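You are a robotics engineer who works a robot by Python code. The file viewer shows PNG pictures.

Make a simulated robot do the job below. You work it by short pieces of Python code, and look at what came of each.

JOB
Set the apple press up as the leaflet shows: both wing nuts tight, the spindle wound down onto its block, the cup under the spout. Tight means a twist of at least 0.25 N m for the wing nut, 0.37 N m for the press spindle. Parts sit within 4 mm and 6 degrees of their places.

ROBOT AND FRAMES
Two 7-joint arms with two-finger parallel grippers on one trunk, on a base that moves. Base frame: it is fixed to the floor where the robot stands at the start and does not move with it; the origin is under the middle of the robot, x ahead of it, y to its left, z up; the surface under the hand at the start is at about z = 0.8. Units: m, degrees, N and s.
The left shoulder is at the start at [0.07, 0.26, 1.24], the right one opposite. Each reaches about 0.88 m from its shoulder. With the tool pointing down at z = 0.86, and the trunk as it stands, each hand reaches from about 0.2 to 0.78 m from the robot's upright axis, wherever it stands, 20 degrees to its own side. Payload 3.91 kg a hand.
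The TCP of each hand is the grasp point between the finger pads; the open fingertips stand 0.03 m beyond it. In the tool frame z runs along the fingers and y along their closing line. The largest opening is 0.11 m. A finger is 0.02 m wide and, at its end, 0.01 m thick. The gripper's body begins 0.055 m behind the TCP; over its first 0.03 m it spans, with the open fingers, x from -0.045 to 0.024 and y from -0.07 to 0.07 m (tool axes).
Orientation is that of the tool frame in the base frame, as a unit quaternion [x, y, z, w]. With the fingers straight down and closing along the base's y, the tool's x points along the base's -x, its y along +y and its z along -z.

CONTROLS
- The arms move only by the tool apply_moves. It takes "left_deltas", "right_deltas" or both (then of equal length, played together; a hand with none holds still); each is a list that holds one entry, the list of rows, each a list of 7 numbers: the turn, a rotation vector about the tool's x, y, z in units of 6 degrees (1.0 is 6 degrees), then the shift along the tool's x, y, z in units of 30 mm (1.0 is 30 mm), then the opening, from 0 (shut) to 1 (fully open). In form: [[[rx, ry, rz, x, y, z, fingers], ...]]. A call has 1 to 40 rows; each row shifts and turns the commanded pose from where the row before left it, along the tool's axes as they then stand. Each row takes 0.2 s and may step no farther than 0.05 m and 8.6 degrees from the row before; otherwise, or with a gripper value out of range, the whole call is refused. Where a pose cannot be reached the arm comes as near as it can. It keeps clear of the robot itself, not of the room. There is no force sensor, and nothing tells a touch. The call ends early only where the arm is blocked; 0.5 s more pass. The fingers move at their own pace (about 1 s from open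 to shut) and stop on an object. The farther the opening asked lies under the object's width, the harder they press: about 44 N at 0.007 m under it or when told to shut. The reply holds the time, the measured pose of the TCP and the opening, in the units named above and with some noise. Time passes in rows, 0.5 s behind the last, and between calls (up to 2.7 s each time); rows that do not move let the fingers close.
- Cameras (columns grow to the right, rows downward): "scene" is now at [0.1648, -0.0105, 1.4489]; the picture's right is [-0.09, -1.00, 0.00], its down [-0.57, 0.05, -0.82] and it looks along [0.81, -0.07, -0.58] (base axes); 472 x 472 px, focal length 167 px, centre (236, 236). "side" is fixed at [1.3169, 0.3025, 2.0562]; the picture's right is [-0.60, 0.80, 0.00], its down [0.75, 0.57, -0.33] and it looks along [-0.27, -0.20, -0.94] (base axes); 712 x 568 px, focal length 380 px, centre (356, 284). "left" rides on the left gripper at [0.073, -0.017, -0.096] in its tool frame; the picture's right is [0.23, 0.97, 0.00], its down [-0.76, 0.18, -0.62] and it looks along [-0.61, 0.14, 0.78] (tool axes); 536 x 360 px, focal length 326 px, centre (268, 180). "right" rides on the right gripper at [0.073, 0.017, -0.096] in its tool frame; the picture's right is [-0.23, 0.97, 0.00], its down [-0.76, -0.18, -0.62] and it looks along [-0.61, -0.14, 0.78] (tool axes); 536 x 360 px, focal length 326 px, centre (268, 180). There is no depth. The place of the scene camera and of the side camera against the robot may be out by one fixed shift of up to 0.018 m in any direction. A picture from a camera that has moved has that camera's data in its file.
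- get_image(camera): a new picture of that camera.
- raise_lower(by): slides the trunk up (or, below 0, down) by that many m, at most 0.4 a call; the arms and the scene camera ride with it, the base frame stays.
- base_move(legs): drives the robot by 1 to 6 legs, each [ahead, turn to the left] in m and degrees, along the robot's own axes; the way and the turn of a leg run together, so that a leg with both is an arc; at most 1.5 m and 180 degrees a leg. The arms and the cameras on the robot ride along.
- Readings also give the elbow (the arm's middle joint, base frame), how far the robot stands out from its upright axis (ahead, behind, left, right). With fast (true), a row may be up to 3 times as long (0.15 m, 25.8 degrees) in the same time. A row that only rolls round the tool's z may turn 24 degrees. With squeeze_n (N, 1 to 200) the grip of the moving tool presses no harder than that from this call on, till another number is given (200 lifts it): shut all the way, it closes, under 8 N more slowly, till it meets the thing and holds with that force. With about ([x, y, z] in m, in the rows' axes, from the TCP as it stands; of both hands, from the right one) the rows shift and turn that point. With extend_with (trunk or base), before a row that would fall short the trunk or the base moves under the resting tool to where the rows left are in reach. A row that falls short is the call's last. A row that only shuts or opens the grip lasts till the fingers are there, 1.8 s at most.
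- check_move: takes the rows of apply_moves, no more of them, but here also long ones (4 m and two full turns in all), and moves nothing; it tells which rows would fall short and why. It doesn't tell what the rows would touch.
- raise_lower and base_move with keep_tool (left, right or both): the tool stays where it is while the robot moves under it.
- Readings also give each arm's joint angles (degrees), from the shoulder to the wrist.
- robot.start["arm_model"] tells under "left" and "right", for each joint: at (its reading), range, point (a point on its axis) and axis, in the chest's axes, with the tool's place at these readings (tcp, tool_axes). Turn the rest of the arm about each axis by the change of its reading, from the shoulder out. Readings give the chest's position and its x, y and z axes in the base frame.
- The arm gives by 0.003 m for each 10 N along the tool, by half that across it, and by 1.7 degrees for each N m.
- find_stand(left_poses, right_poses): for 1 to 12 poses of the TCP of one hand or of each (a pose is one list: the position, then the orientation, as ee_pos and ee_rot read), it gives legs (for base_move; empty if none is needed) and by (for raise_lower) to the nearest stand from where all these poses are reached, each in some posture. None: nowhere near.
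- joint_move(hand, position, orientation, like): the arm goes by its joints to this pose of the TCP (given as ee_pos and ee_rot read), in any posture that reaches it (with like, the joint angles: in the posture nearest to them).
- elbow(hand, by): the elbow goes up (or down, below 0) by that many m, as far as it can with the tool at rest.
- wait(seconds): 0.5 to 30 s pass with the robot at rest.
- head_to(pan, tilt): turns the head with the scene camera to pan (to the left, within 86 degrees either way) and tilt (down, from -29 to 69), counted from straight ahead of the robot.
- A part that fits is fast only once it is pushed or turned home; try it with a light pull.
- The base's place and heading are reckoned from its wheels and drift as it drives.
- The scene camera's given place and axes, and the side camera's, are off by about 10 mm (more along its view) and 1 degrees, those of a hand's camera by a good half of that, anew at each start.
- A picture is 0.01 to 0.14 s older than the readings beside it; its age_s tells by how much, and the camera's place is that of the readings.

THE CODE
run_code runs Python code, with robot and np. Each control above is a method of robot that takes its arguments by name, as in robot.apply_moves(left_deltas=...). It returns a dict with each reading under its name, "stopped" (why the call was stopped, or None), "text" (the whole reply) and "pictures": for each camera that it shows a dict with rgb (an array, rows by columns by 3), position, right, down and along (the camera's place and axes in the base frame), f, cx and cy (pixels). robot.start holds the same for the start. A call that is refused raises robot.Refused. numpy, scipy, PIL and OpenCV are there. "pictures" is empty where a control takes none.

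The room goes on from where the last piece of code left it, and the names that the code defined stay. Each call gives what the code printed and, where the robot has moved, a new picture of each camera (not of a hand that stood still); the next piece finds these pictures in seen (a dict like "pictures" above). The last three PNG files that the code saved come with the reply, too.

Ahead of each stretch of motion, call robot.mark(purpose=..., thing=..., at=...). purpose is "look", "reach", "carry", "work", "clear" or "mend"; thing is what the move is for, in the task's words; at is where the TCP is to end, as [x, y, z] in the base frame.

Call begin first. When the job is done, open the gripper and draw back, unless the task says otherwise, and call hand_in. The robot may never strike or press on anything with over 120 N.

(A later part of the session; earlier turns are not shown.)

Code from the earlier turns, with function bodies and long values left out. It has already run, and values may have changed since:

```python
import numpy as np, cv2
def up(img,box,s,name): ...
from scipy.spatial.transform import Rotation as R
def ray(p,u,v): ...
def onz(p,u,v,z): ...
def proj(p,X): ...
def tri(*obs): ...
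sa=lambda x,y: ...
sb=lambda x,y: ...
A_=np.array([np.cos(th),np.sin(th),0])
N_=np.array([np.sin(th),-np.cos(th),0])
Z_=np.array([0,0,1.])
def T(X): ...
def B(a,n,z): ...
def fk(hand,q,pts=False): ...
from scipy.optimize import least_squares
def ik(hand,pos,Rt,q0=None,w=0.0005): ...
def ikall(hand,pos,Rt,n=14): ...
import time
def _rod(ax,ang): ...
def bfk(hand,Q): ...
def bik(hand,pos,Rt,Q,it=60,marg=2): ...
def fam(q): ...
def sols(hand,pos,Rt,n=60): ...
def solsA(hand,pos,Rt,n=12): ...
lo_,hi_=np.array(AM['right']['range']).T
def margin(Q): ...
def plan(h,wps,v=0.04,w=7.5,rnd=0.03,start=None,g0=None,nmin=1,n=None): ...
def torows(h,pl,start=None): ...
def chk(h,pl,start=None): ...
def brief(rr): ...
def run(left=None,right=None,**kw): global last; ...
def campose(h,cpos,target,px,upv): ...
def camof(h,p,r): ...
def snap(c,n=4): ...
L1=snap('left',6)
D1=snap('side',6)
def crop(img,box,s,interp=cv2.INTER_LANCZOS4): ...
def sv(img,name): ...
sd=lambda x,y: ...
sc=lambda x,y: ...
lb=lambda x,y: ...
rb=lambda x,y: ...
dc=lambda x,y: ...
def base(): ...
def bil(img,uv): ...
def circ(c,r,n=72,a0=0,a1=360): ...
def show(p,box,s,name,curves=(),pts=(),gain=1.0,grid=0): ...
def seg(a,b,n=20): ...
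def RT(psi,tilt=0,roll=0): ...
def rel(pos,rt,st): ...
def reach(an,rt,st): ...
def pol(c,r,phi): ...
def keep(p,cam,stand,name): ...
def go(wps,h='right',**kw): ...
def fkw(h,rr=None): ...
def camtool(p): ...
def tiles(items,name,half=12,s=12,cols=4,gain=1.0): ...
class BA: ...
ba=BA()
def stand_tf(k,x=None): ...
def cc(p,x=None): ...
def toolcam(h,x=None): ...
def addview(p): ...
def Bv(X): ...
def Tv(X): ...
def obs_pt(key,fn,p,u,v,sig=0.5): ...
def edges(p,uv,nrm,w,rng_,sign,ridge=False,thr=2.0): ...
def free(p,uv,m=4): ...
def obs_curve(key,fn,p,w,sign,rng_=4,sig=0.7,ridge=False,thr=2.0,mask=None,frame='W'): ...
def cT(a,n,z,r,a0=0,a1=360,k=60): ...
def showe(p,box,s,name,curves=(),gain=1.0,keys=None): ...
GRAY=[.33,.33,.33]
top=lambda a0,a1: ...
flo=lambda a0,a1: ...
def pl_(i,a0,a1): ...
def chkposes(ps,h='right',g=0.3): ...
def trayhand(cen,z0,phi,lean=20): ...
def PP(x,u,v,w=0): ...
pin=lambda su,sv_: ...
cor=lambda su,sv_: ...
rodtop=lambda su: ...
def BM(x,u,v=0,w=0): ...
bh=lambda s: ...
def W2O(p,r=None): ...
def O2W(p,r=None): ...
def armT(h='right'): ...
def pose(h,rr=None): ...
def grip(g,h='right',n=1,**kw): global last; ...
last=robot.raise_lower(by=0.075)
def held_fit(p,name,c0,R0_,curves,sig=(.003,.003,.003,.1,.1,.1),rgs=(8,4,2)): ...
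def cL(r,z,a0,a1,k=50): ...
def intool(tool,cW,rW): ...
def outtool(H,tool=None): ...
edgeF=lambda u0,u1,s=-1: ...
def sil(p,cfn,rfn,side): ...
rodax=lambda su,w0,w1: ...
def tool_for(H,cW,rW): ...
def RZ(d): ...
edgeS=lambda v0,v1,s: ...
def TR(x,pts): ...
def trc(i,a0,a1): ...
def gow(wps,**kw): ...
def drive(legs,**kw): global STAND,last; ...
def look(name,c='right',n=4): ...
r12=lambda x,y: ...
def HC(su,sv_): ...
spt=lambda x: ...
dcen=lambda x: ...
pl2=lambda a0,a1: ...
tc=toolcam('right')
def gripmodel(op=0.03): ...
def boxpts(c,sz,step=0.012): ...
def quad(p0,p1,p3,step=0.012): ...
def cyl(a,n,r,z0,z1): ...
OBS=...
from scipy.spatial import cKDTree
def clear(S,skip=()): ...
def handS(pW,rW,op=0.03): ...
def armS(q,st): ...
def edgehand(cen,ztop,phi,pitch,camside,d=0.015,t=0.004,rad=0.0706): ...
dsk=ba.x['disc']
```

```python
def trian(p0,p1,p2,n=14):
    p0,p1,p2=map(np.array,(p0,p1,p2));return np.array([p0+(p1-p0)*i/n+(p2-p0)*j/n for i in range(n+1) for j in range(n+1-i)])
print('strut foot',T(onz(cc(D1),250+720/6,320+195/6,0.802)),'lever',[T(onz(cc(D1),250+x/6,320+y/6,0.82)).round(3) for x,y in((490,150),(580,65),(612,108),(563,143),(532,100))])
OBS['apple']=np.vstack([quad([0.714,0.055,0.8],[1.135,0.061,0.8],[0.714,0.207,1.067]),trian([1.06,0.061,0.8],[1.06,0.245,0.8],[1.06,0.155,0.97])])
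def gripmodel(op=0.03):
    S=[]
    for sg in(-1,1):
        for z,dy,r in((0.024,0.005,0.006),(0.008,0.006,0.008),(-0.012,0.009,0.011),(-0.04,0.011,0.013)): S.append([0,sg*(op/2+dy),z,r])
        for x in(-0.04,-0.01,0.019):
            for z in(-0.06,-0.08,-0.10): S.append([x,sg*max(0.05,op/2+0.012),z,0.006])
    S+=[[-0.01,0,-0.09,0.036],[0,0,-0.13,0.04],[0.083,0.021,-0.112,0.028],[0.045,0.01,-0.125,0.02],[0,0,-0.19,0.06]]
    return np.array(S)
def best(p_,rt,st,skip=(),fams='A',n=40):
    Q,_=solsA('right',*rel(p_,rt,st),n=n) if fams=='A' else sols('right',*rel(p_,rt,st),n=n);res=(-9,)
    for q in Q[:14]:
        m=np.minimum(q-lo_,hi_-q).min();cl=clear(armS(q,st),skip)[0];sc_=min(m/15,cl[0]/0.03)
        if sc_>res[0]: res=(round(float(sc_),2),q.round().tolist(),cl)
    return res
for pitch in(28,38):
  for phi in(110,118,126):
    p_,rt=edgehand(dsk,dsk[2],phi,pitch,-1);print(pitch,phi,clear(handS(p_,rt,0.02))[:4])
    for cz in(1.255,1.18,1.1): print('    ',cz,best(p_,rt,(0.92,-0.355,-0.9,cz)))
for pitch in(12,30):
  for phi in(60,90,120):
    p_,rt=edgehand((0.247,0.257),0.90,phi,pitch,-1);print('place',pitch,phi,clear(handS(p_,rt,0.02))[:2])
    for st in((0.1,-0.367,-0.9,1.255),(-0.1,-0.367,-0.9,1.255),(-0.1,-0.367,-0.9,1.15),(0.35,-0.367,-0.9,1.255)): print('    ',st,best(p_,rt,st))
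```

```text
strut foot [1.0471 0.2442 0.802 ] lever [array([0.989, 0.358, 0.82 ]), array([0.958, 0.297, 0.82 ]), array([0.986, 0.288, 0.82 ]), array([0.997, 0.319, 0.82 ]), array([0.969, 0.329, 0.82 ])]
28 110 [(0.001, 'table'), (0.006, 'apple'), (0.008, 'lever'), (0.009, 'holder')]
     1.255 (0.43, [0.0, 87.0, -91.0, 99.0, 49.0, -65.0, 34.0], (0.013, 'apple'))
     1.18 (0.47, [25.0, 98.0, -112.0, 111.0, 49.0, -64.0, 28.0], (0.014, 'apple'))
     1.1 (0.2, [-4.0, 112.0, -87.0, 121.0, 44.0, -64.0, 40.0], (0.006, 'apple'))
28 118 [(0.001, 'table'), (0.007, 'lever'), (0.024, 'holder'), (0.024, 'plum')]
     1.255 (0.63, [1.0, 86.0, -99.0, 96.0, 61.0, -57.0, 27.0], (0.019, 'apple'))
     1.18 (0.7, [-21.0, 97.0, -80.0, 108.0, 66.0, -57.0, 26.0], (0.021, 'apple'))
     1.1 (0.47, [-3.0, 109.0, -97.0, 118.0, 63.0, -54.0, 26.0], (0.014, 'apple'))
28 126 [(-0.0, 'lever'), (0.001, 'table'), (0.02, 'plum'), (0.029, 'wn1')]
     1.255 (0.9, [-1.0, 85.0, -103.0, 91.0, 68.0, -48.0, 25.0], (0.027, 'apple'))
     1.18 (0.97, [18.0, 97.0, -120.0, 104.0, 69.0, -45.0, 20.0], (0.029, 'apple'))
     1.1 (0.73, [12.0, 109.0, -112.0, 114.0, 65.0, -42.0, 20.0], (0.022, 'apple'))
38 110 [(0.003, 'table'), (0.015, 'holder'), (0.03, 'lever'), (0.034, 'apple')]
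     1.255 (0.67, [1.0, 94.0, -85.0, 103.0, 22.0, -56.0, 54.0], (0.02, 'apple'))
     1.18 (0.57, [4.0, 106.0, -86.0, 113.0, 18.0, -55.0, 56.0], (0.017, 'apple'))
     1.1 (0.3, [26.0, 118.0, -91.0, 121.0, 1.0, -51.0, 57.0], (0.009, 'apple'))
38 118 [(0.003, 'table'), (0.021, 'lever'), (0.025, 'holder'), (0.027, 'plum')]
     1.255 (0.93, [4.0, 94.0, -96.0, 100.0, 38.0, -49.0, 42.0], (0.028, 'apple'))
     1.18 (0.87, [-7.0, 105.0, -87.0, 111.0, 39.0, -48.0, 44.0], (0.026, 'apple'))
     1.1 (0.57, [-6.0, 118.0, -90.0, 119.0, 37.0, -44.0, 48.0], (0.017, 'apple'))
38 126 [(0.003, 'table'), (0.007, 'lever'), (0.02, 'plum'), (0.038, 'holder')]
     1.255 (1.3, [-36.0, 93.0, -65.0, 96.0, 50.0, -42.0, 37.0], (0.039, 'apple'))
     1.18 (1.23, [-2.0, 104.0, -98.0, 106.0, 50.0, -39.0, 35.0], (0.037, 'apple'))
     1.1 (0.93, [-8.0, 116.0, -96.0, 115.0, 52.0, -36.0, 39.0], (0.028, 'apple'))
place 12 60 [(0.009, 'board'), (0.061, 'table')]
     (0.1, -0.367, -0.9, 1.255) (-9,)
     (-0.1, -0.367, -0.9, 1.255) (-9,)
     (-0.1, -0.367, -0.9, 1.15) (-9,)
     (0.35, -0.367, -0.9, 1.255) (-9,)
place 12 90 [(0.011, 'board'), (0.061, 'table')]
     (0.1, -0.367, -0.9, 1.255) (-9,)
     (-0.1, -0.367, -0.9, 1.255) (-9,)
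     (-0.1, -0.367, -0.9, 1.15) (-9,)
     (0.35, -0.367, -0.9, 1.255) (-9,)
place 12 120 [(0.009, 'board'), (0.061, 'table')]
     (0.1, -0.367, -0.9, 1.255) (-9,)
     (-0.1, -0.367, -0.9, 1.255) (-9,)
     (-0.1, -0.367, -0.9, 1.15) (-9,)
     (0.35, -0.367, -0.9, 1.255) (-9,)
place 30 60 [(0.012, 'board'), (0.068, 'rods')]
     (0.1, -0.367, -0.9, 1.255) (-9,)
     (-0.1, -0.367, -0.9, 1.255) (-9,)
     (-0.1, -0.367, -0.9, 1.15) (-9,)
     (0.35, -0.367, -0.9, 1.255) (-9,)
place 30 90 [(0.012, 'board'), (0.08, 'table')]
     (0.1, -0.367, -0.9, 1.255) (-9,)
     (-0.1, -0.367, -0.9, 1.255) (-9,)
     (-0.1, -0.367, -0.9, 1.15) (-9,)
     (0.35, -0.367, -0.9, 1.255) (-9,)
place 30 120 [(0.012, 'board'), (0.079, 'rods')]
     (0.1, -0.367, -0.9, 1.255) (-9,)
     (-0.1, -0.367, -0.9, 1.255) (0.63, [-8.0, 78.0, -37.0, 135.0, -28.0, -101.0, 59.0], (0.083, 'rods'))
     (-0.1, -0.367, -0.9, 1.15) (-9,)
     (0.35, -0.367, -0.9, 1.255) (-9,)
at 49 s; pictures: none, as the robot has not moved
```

```python
t0=time.time()
def marg(p_,rt,st,n=14):
    Q,_=solsA('right',*rel(p_,rt,st),n=n)
    if not len(Q): return -1,None
    m=np.minimum(Q-lo_,hi_-Q).min(1);return m.max(),Q[m.argmax()]
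p_,rt=edgehand((0.247,0.257),0.895,90,12,-1)
for hd in(0,-20,-40):
  for cz in(1.2,1.05):
    print('heading',hd,'cz',cz,'a_r: -0.15 0 0.1 0.2 0.35')
    for nr in(-0.45,-0.52,-0.6,-0.68):
        print('  ',nr,' '.join(f'{marg(p_,rt,(ar,nr,hd,cz))[0]:4.0f}' for ar in(-0.15,0,0.1,0.2,0.35)))
print(time.time()-t0)
```

```text
heading 0 cz 1.2 a_r: -0.15 0 0.1 0.2 0.35
   -0.45   -1   -1   -1   -1   -1
   -0.52   -1   -1    5    6    3
   -0.6   19   18   20   21   18
   -0.68   34   36   39   37   14
heading 0 cz 1.05 a_r: -0.15 0 0.1 0.2 0.35
   -0.45   -1   -1   -1   -1   -1
   -0.52   -1    3   -1   -1    4
   -0.6    7    8   14   13   -1
   -0.68   12   21   29   22    4
heading -20 cz 1.2 a_r: -0.15 0 0.1 0.2 0.35
   -0.45   -1   -1   -1   -1   -1
   -0.52   -1   -1   -1    3    3
   -0.6   -1   16   16   18   14
   -0.68   -1   31   34   17   19
heading -20 cz 1.05 a_r: -0.15 0 0.1 0.2 0.35
   -0.45   -1   -1   -1   -1   -1
   -0.52   -1   -1   -1   -1   -1
   -0.6   -1   11   -1   12   11
   -0.68   -1    7   23   29   27
heading -40 cz 1.2 a_r: -0.15 0 0.1 0.2 0.35
   -0.45   -1   -1   -1   -1   -1
   -0.52   -1   -1   -1   -1    8
   -0.6   -1   -1   -1   19    4
   -0.68   -1   -1   -1   -1   34
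heading -40 cz 1.05 a_r: -0.15 0 0.1 0.2 0.35
   -0.45   -1   -1   -1   -1   -1
   -0.52   -1   -1   -1    6   -1
   -0.6   -1   -1   -1   -1   16
   -0.68   -1   -1   -1    8   31
6.023852348327637
at 49 s; pictures: none, as the robot has not moved
```

```python
p_,rt=edgehand(dsk,dsk[2],126,38,-1);S=handS(p_,rt,0.02)
d=cKDTree(OBS['lever']).query(S[:,:3])[0]-S[:,3];print(S[d.argmin()],d.min(),S[-5:])
print(OBS['lever'].min(0),OBS['lever'].max(0))
tiles([(R11,12,232),(D1,340,340)],'a.png',half=22,s=12,cols=2,gain=1.2)
```

```text
[1.0141 0.3694 0.8325 0.006 ] 0.006512543468825505 [[1.0417 0.3581 0.8903 0.036 ]
 [1.0151 0.3385 0.915  0.04  ]
 [0.9487 0.3883 0.8873 0.028 ]
 [0.9774 0.3632 0.904  0.02  ]
 [0.9873 0.3003 0.9519 0.06  ]]
[0.962 0.29  0.8  ] [1.002 0.38  0.83 ]
at 49 s; pictures: a.png
```

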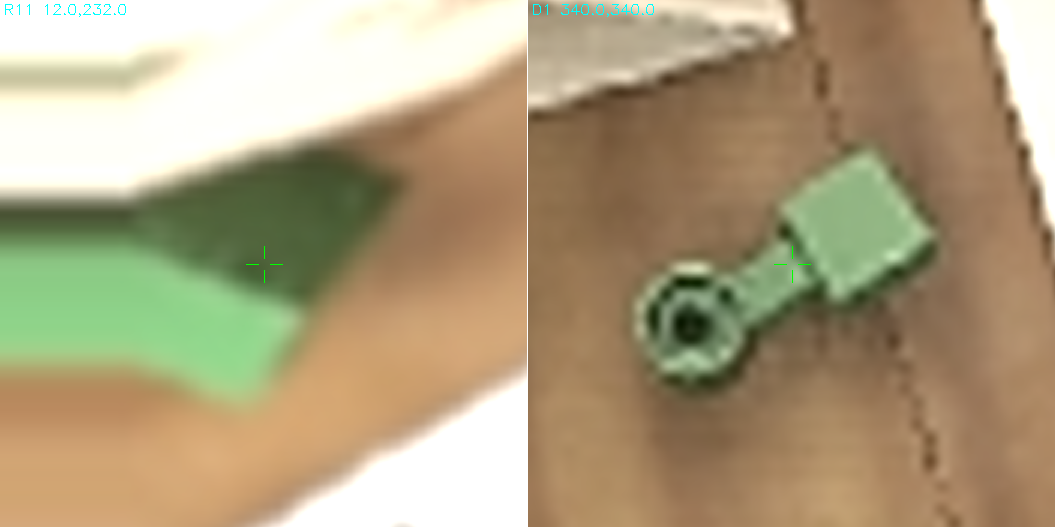

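```python
OBS['lever']=np.vstack([cyl(0.989,0.358,0.017,0.8,0.828),boxpts([0.978,0.308,0.815],[0.04,0.04,0.03])])
def pathclear(wps,op=0.03,skip=(),**kw):
    pl=plan('right',[(*W2O(B(*w[0]),w[1]),*w[2:]) for w in wps],**kw);o={}
    for p,r,g in pl:
        for v,k in clear(handS(*O2W(p,r),g*0.11),skip): o[k]=min(o.get(k,9),v)
    return sorted((v,k) for k,v in o.items())[:4]
def armclear(skip=()):
    sh,el,wr,tp=armT();S=np.vstack([np.c_[seg(sh,el,12),np.full(12,0.06)],np.c_[seg(el,wr,12),np.full(12,0.045)],[[*el,0.07]]])
    print('elbow',el,'wrist',wr,'arm',clear(S,skip)[:2],'hand',clear(handS(*O2W(*pose('right')),last['right_opening']),skip)[:3])
def trunk(by,**kw):
    global last
    last=robot.raise_lower(by=by,**kw);print('chest',last['chest position'][2],last['stopped'],T(O2W(pose('right')[0])))
PHI=119
trunk(-0.05)
p1,r1=edgehand(dsk,0.885,PHI,62,-1,d=-0.02)
wps=[((1.065,0.43,1.02),RT(15,0,-8),0.5),(T(p1),r1,0.25)]
pcl=pathclear(wps);print(pcl)
if pcl[0][0]>0.015 and gow(wps,v=0.035):
    armclear();look('R13');showe(R13,(0,0,536,360),3,'a.png',[cT(*ba.x['disc'])])
```

```text
chest 1.2062 None [1.0321 0.445  1.1206]
[(0.042, 'plum'), (0.055, 'apple'), (0.062, 'holder'), (0.08, 'table')]
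right 10 rows; err mm [-0.5 -1.2 -0.7] deg [0.06 0.11 0.06]
t 53.7 stopped None base [0.5747, 0.4755, 52.8] chest 1.2061
  left T [ 1.4445 -0.6785  1.112 ] [-0.043, 0.974, 0.069, 0.209] open 0.1099 q [-34.0, 129.7, 37.7, 119.3, -46.8, 13.0, 108.2]
  right T [1.0798 0.4036 0.9136] [-0.641, 0.729, -0.18, 0.159] open 0.028 q [45.4, 120.9, -93.1, 112.0, -25.7, -16.7, 51.0]
elbow [0.8608 0.2467 1.3227] wrist [1.0324 0.3258 1.0829] arm [(0.069, 'apple'), (0.129, 'plum')] hand [(0.04, 'plum'), (0.055, 'apple'), (0.063, 'holder')]
at 54 s; pictures: scene, right, left, side, a.png
```

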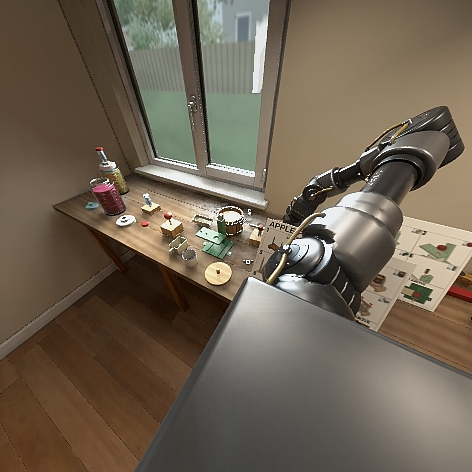

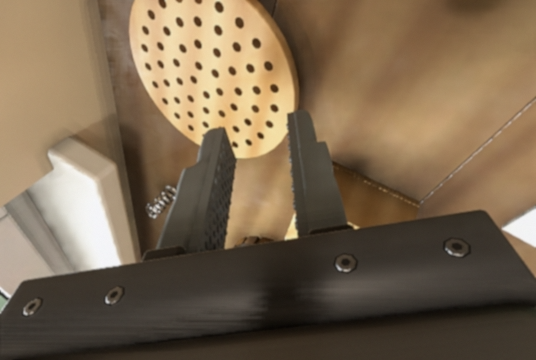

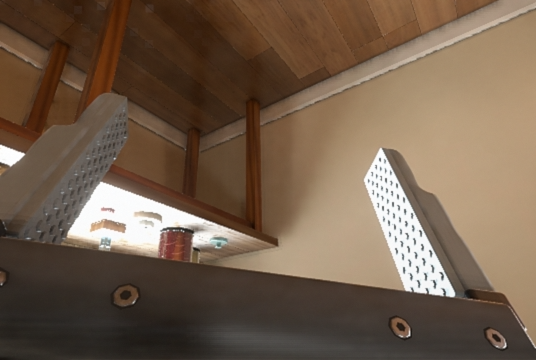

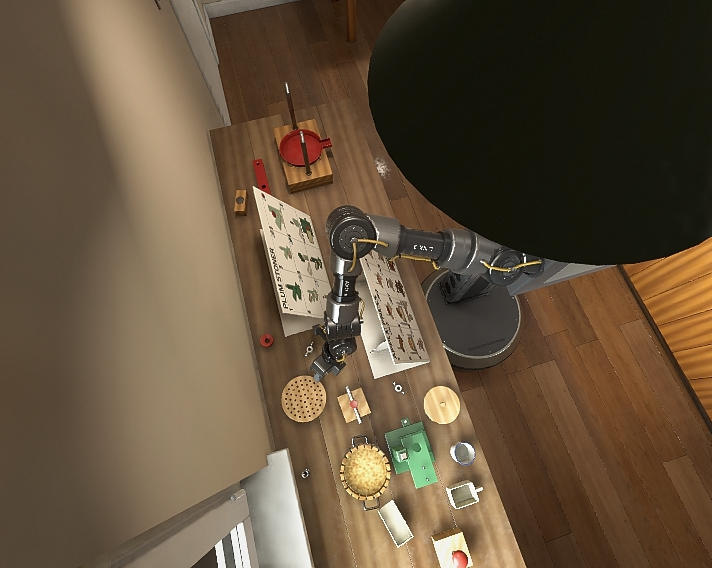

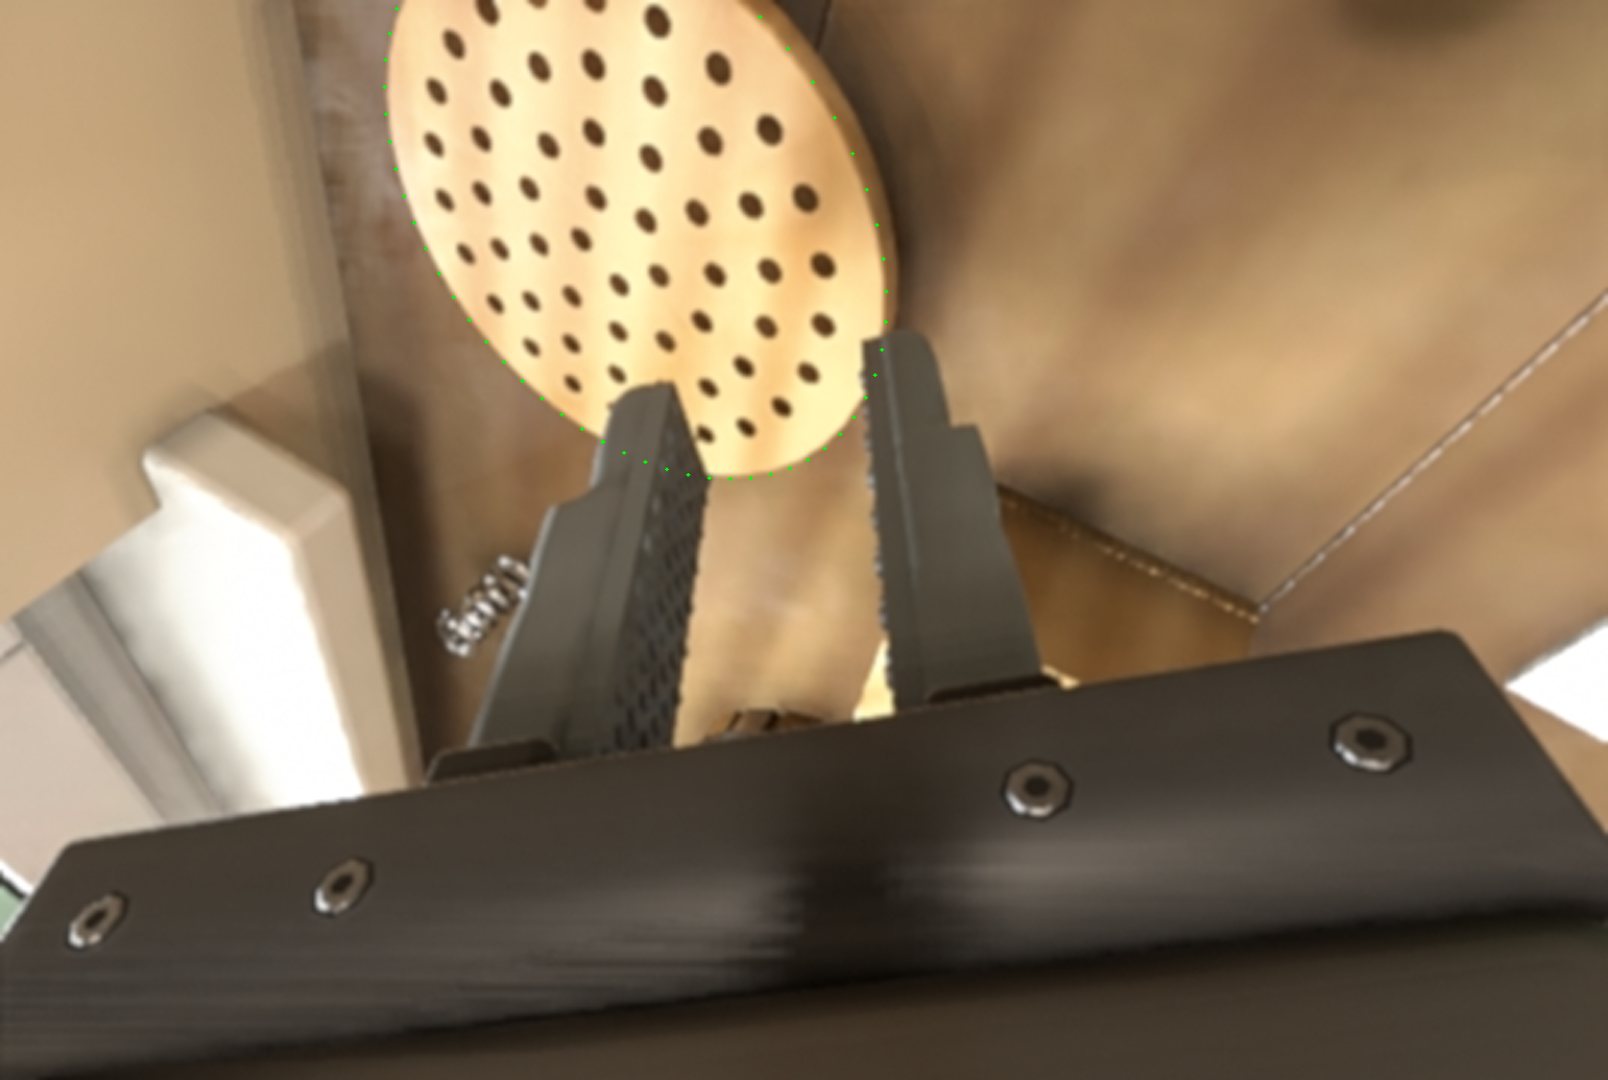

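```python
ba.add('dth',[0.004],0.004)
dbot=lambda a0,a1:(lambda x:cT(*x['disc'][:2],x['disc'][2]-x['dth'][0],x['disc'][3],a0,a1))
KEYS3=['st3','lfb','hold','sptop','wn2','disc','cam_side','dth','pk2','vR12','vR13']
for rg in(3,1.5):
    obs_curve('disc',lambda x:cT(*x['disc'],-130,60),R13,GRAY,0,rg);obs_curve('discn',lambda x:cT(*x['disc'],110,170),R13,[0,.5,.5],0,1.5)
    obs_curve('pk1',pl_(1,1.08,1.15),R13,GRAY,-1,rg,ridge=True,thr=0.6);obs_curve('pk2',pl2(1.04,1.065),R13,GRAY,1,4,ridge=True,thr=0.6)
    ba.solve(KEYS3,verbose=False)
ba.p('st3','disc','pk2')
print({k:round(float(np.sqrt(np.mean(np.square(o(ba.x))))),1) for k,o in ba.obs.items() if 'R13' in k})
dsk=ba.x['disc'].copy()
showe(R13,(220,0,320,130),9,'a.png',[cT(dsk[0],dsk[1],dsk[2]-t,dsk[3],90,200) for t in(0,0.004,0.008)],gain=1.0);
```

```text
st3 [-0.0035 -0.0026 -0.0039] +- [0.0037 0.0006 0.0023]
disc [1.1238 0.488  0.8192 0.0706] +- [0.0033 0.0005 0.0011 0.0004]
pk2 [0.4489] +- [0.0003]
{'disc@R13': 0.1, 'discn@R13': 0.1, 'pk1@R13': 0.2, 'pk2@R13': 0.2}
at 54 s; pictures: a.png
```

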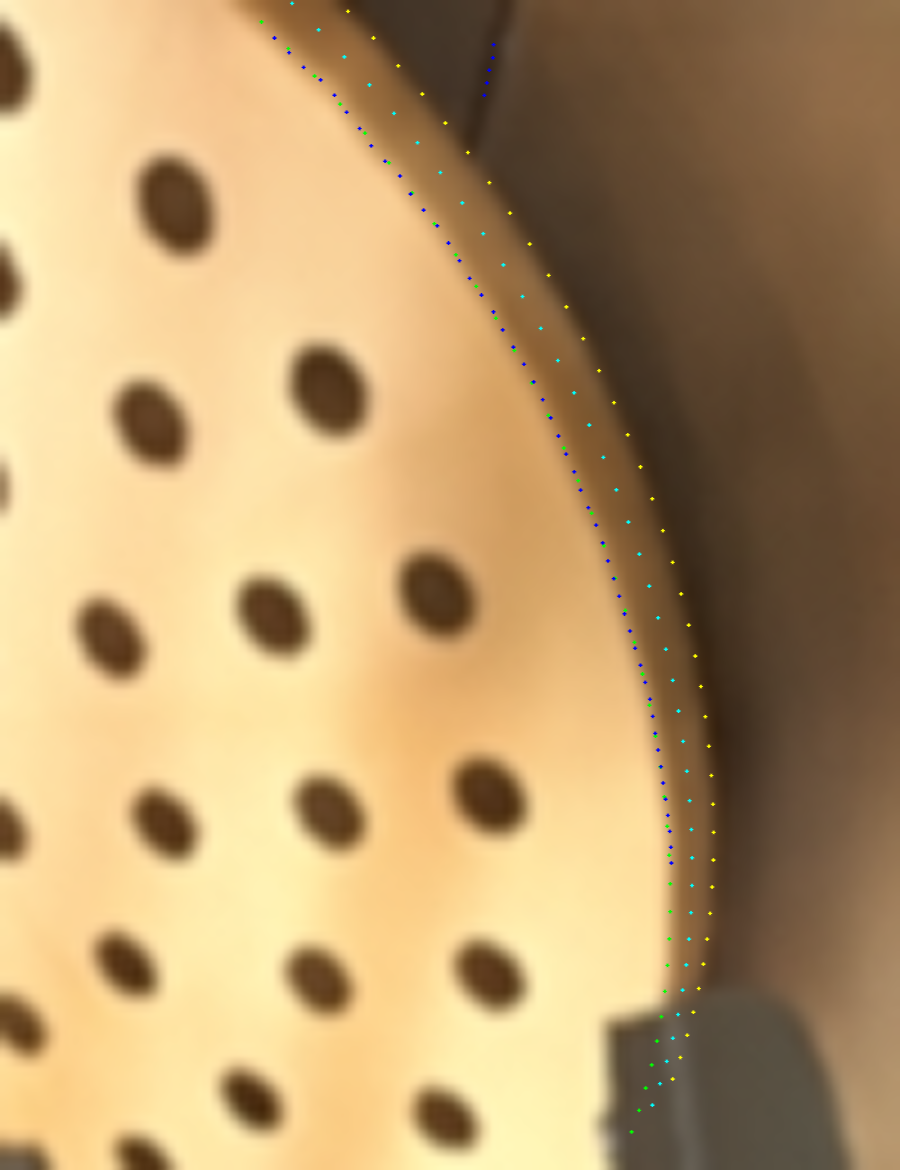

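```python
ZT=ba.x['zt'][0]
def underhand(rad,zlow,op,pitch=38,phi=PHI):
    """rad, zlow: place of the lower fingertip's inner edge"""
    u=-(np.cos(np.radians(phi))*A_-np.sin(np.radians(phi))*N_);p_=np.radians(pitch)
    z=u*np.cos(p_)-Z_*np.sin(p_);up=u*np.sin(p_)+Z_*np.cos(p_);y=-up
    tip=B(dsk[0],dsk[1],zlow)-u*rad+up*(op/2+0.001)
    return T(tip-z*0.03),R.from_matrix(np.c_[np.cross(y,z),y,z])
wps=[(*underhand(0.082,0.845,0.022,48),0.2),(*underhand(0.083,0.813,0.022),0.2,0.02)]
pcl=pathclear(wps);print(pcl)
if pcl[1][0]>0.008 and gow(wps,v=0.025,w=5,rnd=0.01):
    armclear();look('R14');showe(R14,(0,0,536,360),3,'a.png',[cT(*dsk),cT(dsk[0],dsk[1],dsk[2]-0.0078,dsk[3],60,200)])
    show(R14,(200,0,360,200),6,'b.png',gain=2.0)
```

```text
[(0.009, 'table'), (0.016, 'plum'), (0.018, 'lever'), (0.028, 'holder')]
right 7 rows; err mm [0.1 0.1 0.2] deg [-0.15  0.04 -0.21]
t 55.6 stopped None base [0.5747, 0.4755, 52.8] chest 1.2062
  left T [ 1.4446 -0.6785  1.112 ] [-0.043, 0.974, 0.069, 0.209] open 0.1099 q [-34.0, 129.7, 37.7, 119.3, -46.8, 13.0, 108.2]
  right T [1.0822 0.403  0.8408] [-0.594, 0.675, -0.33, 0.289] open 0.0219 q [55.4, 107.1, -133.6, 111.1, 32.5, -45.7, 26.9]
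elbow [0.8939 0.2726 1.2395] wrist [1.004  0.27   0.9585] arm [(0.016, 'apple'), (0.085, 'lever')] hand [(0.009, 'table'), (0.017, 'plum'), (0.019, 'lever')]
at 56 s; pictures: scene, right, side, a.png, b.png
```

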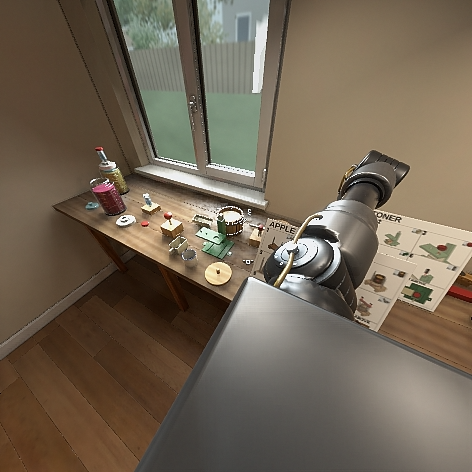

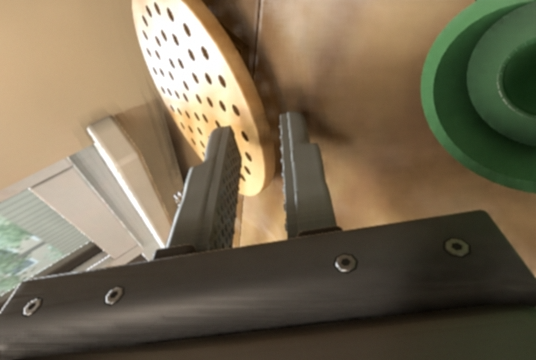

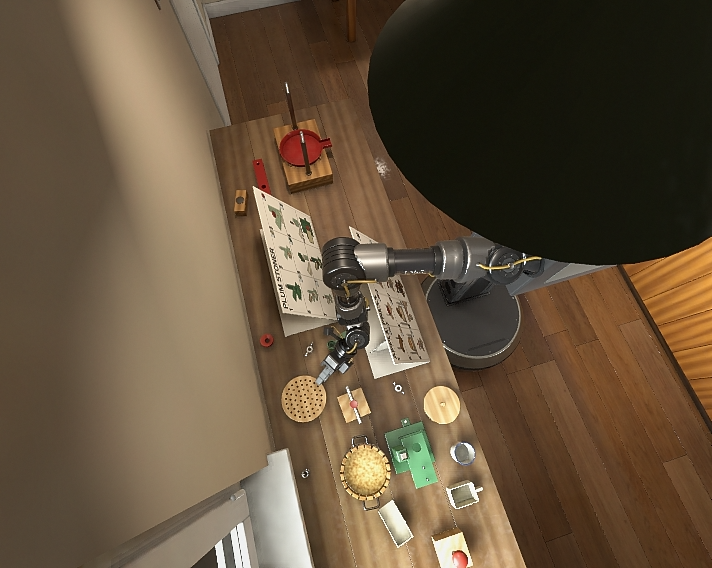

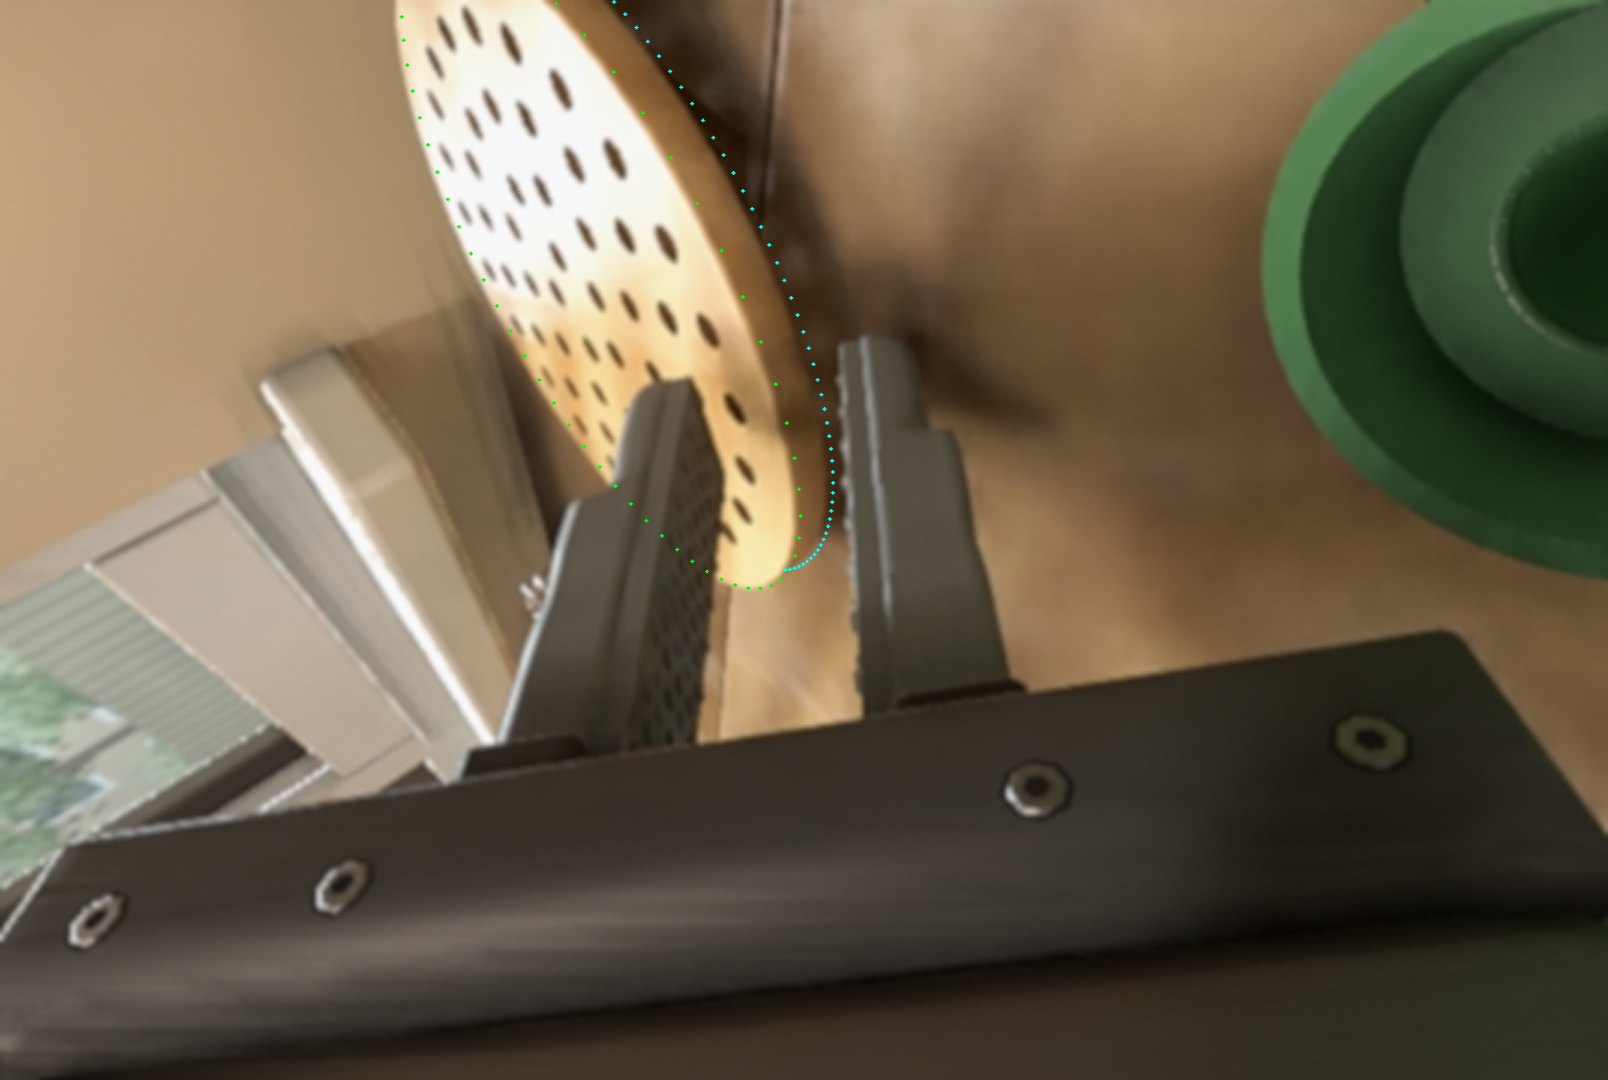

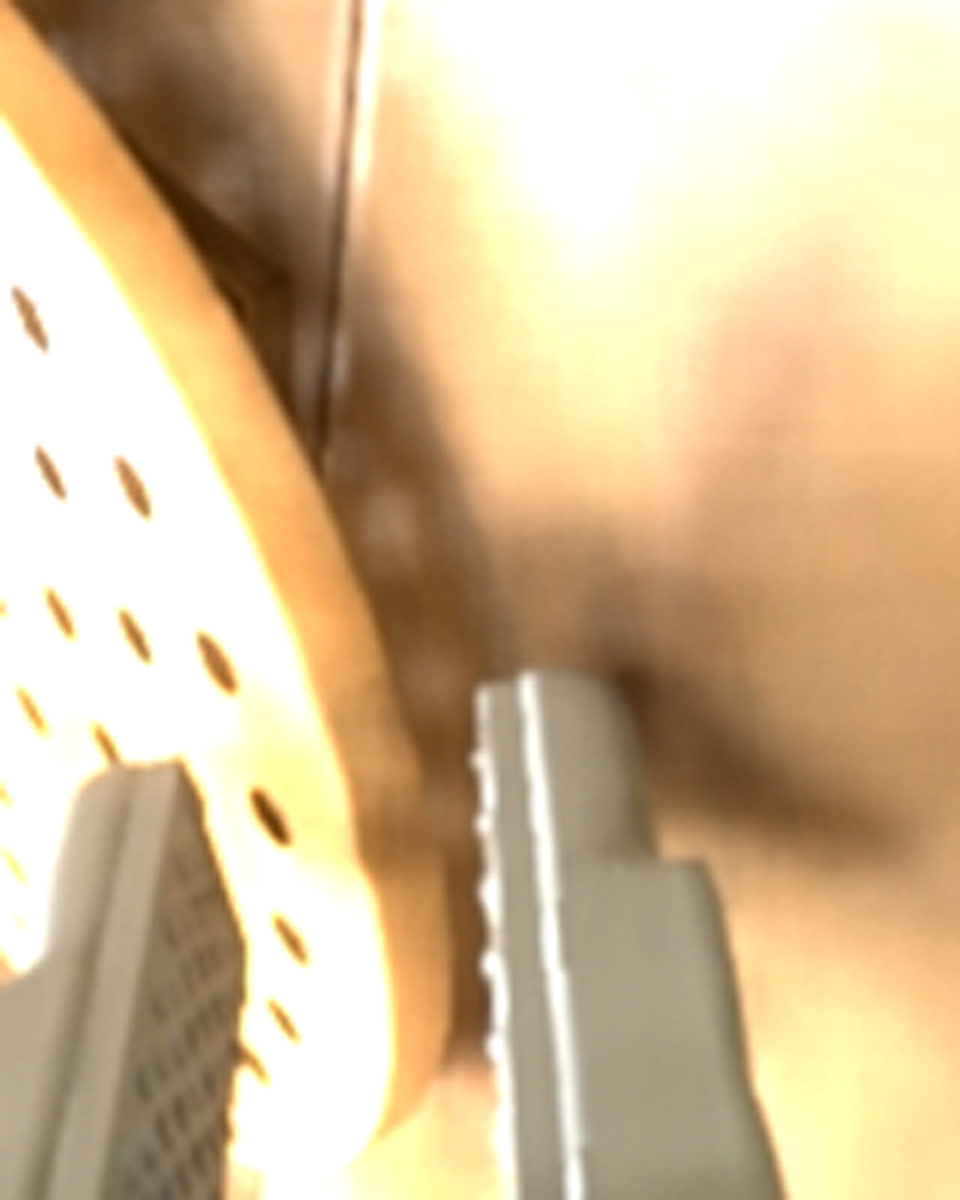

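```python
for rg in(3,1.5):
    obs_curve('disc',lambda x:cT(*x['disc'],-90,0),R14,GRAY,0,rg);obs_curve('discn',lambda x:cT(*x['disc'],60,175),R14,[0,.5,.5],0,rg)
    obs_curve('discb',dbot(120,175),R14,[1,0,0],0,rg) if rg<2 else None
    ba.x['dth'][0]=max(ba.x['dth'][0],0.0078)
    obs_curve('pk2',pl2(1.02,1.07),R14,GRAY,1,4,ridge=True,thr=0.6)
    ba.solve(KEYS3+['vR14'],verbose=False)
ba.p('st3','disc','dth','vR14');dsk=ba.x['disc'].copy()
X=T(onz(cc(R14),248.5,46,ZT));print('rest corner',X,np.hypot(*(X[:2]-dsk[:2])),np.degrees(np.arctan2(-(X[1]-dsk[1]),X[0]-dsk[0])))
pts=[(1425,5),(1300,130),(1262,270),(1290,400),(1400,505),(1590,578)]
for z in(0.82,0.83,0.84,0.85):
    X=np.array([T(onz(cc(R14),x/3,y/3,z)) for x,y in pts]);s=least_squares(lambda c:np.hypot(X[:,0]-c[0],X[:,1]-c[1])-c[2],[0.99,0.36,0.016]);print(z,s.x,T(onz(cc(D1),250+490/6,320+150/6,z)))
print('camera',T(cc(R14)['position']))
S=handS(*O2W(*pose('right')),0.022);print(S[S[:,2]<0.85])
```

```text
st3 [-0.0026 -0.0028 -0.0046] +- [0.0036 0.0006 0.0021]
disc [1.1231 0.4875 0.8206 0.0701] +- [0.0032 0.0004 0.0004 0.0002]
dth [0.0041] +- [0.0002]
vR14 [-0.      0.0001  0.     -0.0002  0.0002 -0.0001] +- [0.0003 0.0003 0.0004 0.0009 0.0009 0.0009]
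rest corner [1.0722 0.4626 0.7989] 0.05662898043278972 153.99112560377506
0.82 [1.0038 0.3564 0.0205] [0.9878 0.3578 0.82  ]
0.83 [0.9975 0.3564 0.0174] [0.9897 0.3577 0.83  ]
0.84 [0.9912 0.3565 0.0144] [0.9917 0.3576 0.84  ]
0.85 [0.9848 0.3565 0.0113] [0.9936 0.3575 0.85  ]
camera [0.9614 0.3566 0.8869]
[[1.09   0.4263 0.839  0.006 ]
 [1.0842 0.4158 0.8496 0.008 ]
 [1.0804 0.4091 0.8138 0.006 ]
 [1.0741 0.3975 0.8228 0.008 ]
 [1.0656 0.382  0.8328 0.011 ]
 [1.0545 0.3616 0.8485 0.013 ]
 [1.0736 0.3134 0.8386 0.006 ]
 [1.0473 0.3279 0.8387 0.006 ]
 [1.0219 0.3418 0.8388 0.006 ]]
at 56 s; pictures: none, as the robot has not moved
```

```python
ba.obs.pop('discb@R14',None)
OBS['lever']=np.vstack([cyl(0.9915,0.357,0.015,0.8,0.84),boxpts([0.98,0.308,0.82],[0.04,0.04,0.04])])
robot.mark(purpose='reach',thing='drain grid',at=list(W2O(B(*underhand(0.062,0.8065,0.022)[0]))))
wps=[(*underhand(0.076,0.8066,0.022),0.2),(*underhand(0.0622,0.8066,0.022),0.2)]
if gow(wps,v=0.006,rnd=0.003):
    armclear();look('R15');showe(R15,(150,0,400,220),5,'a.png',[cT(*dsk),cT(dsk[0],dsk[1],dsk[2]-0.008,dsk[3],60,200)],gain=1.3)
    print('want',wps[-1][0],'cam',T(O2W(camtool(R15)[0])))
```

```text
right 6 rows; err mm [-2.7  0.8  1. ] deg [-0.05  0.13  0.36]
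t 57.0 stopped None base [0.5747, 0.4755, 52.8] chest 1.203
  left T [ 1.4442 -0.679   1.1121] [-0.043, 0.974, 0.069, 0.209] open 0.1099 q [-33.6, 129.8, 37.8, 119.2, -47.0, 13.5, 108.2]
  right T [1.0911 0.4177 0.8354] [-0.598, 0.672, -0.327, 0.29] open 0.0218 q [44.5, 104.4, -124.8, 107.5, 31.2, -44.0, 32.8]
elbow [0.9168 0.2766 1.2404] wrist [1.0104 0.2861 0.9528] arm [(0.028, 'apple'), (0.068, 'lever')] hand [(0.003, 'table'), (0.015, 'lever'), (0.026, 'plum')]
want [1.0851 0.4188 0.8345] cam [1.0857 0.4183 0.8343]
at 57 s; pictures: scene, right, side, a.png
```

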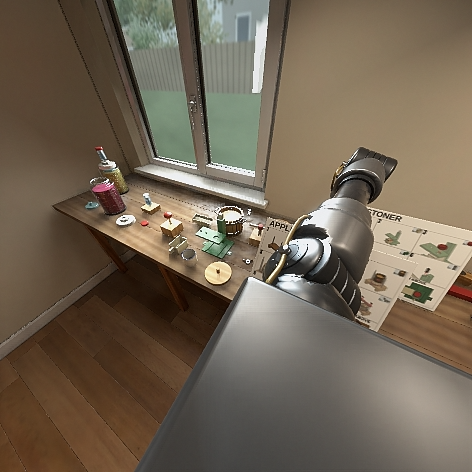

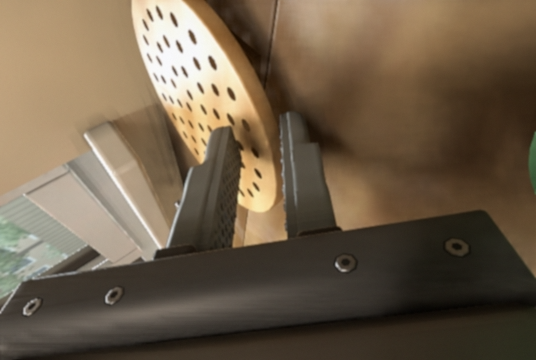

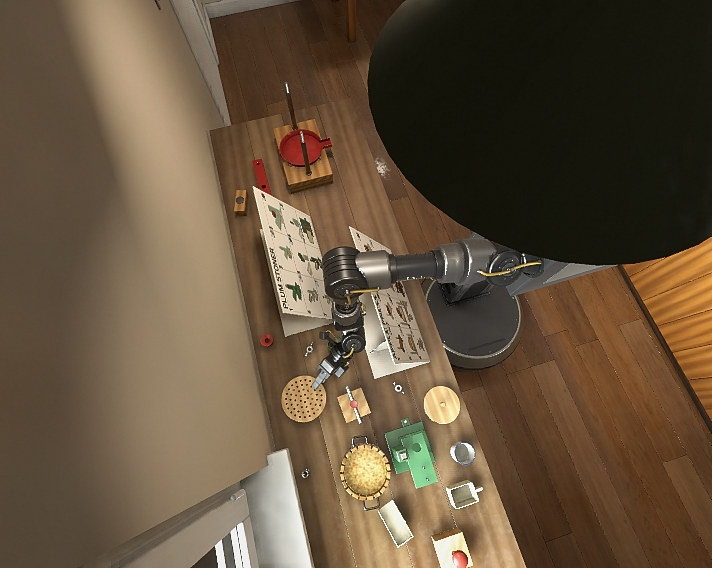

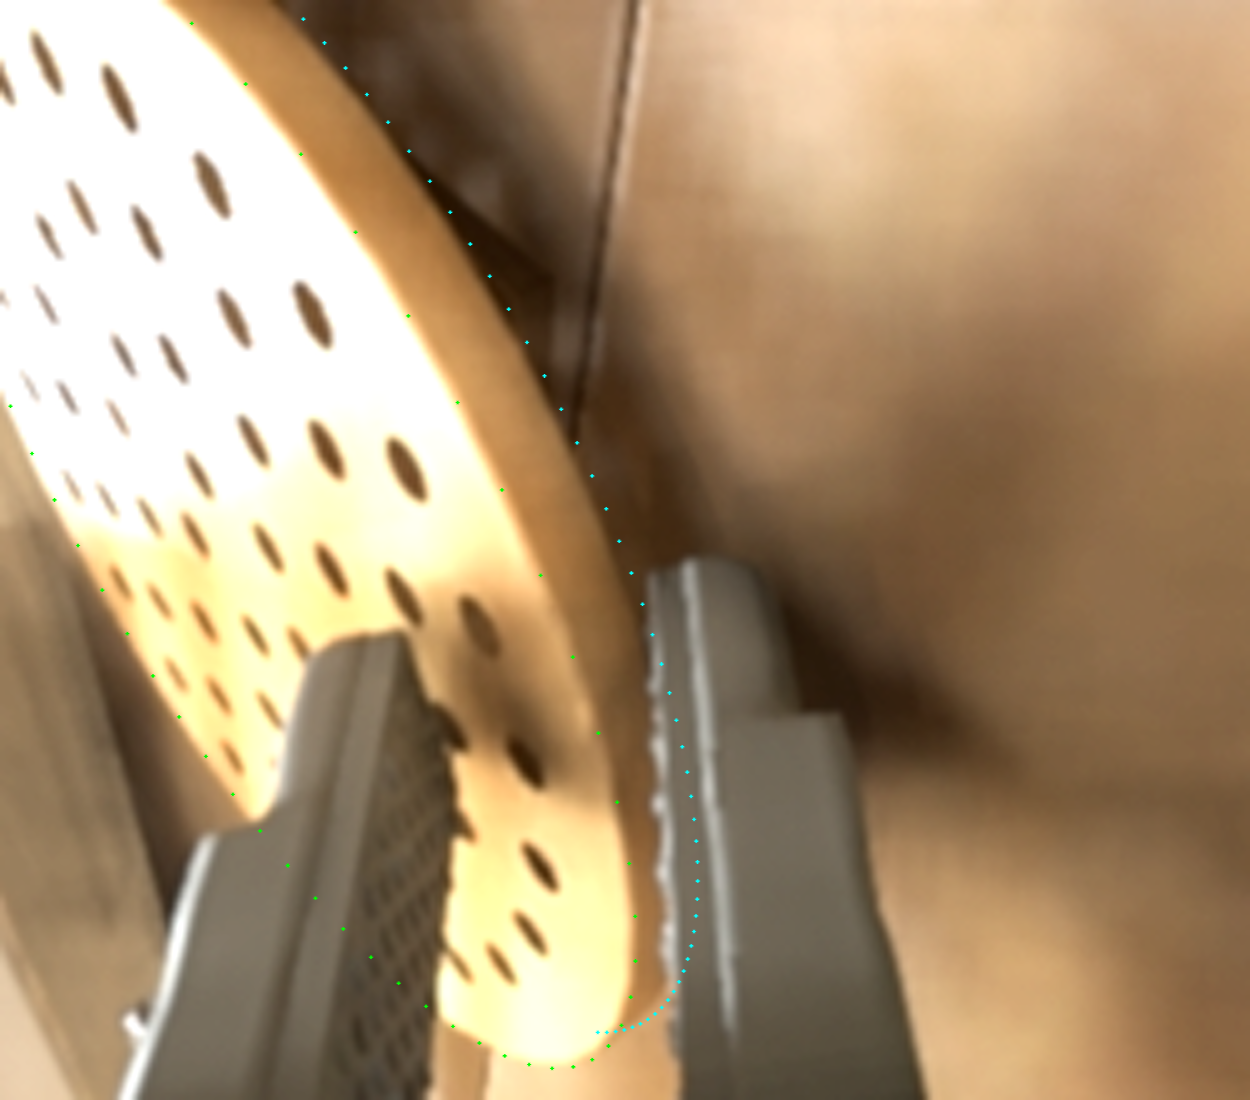

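```python
grip(0.0)
look('R16');showe(R16,(100,0,400,240),5,'a.png',[cT(*dsk),cT(dsk[0],dsk[1],dsk[2]-0.008,dsk[3],60,200)],gain=1.1)
print('rest corner',T(onz(cc(R15),261,55.5,ZT)))
```

```text
opening 0.0 stopped None T [1.0849 0.4182 0.8356]
rest corner [1.0728 0.4624 0.7989]
at 58 s; pictures: scene, right, side, a.png
```

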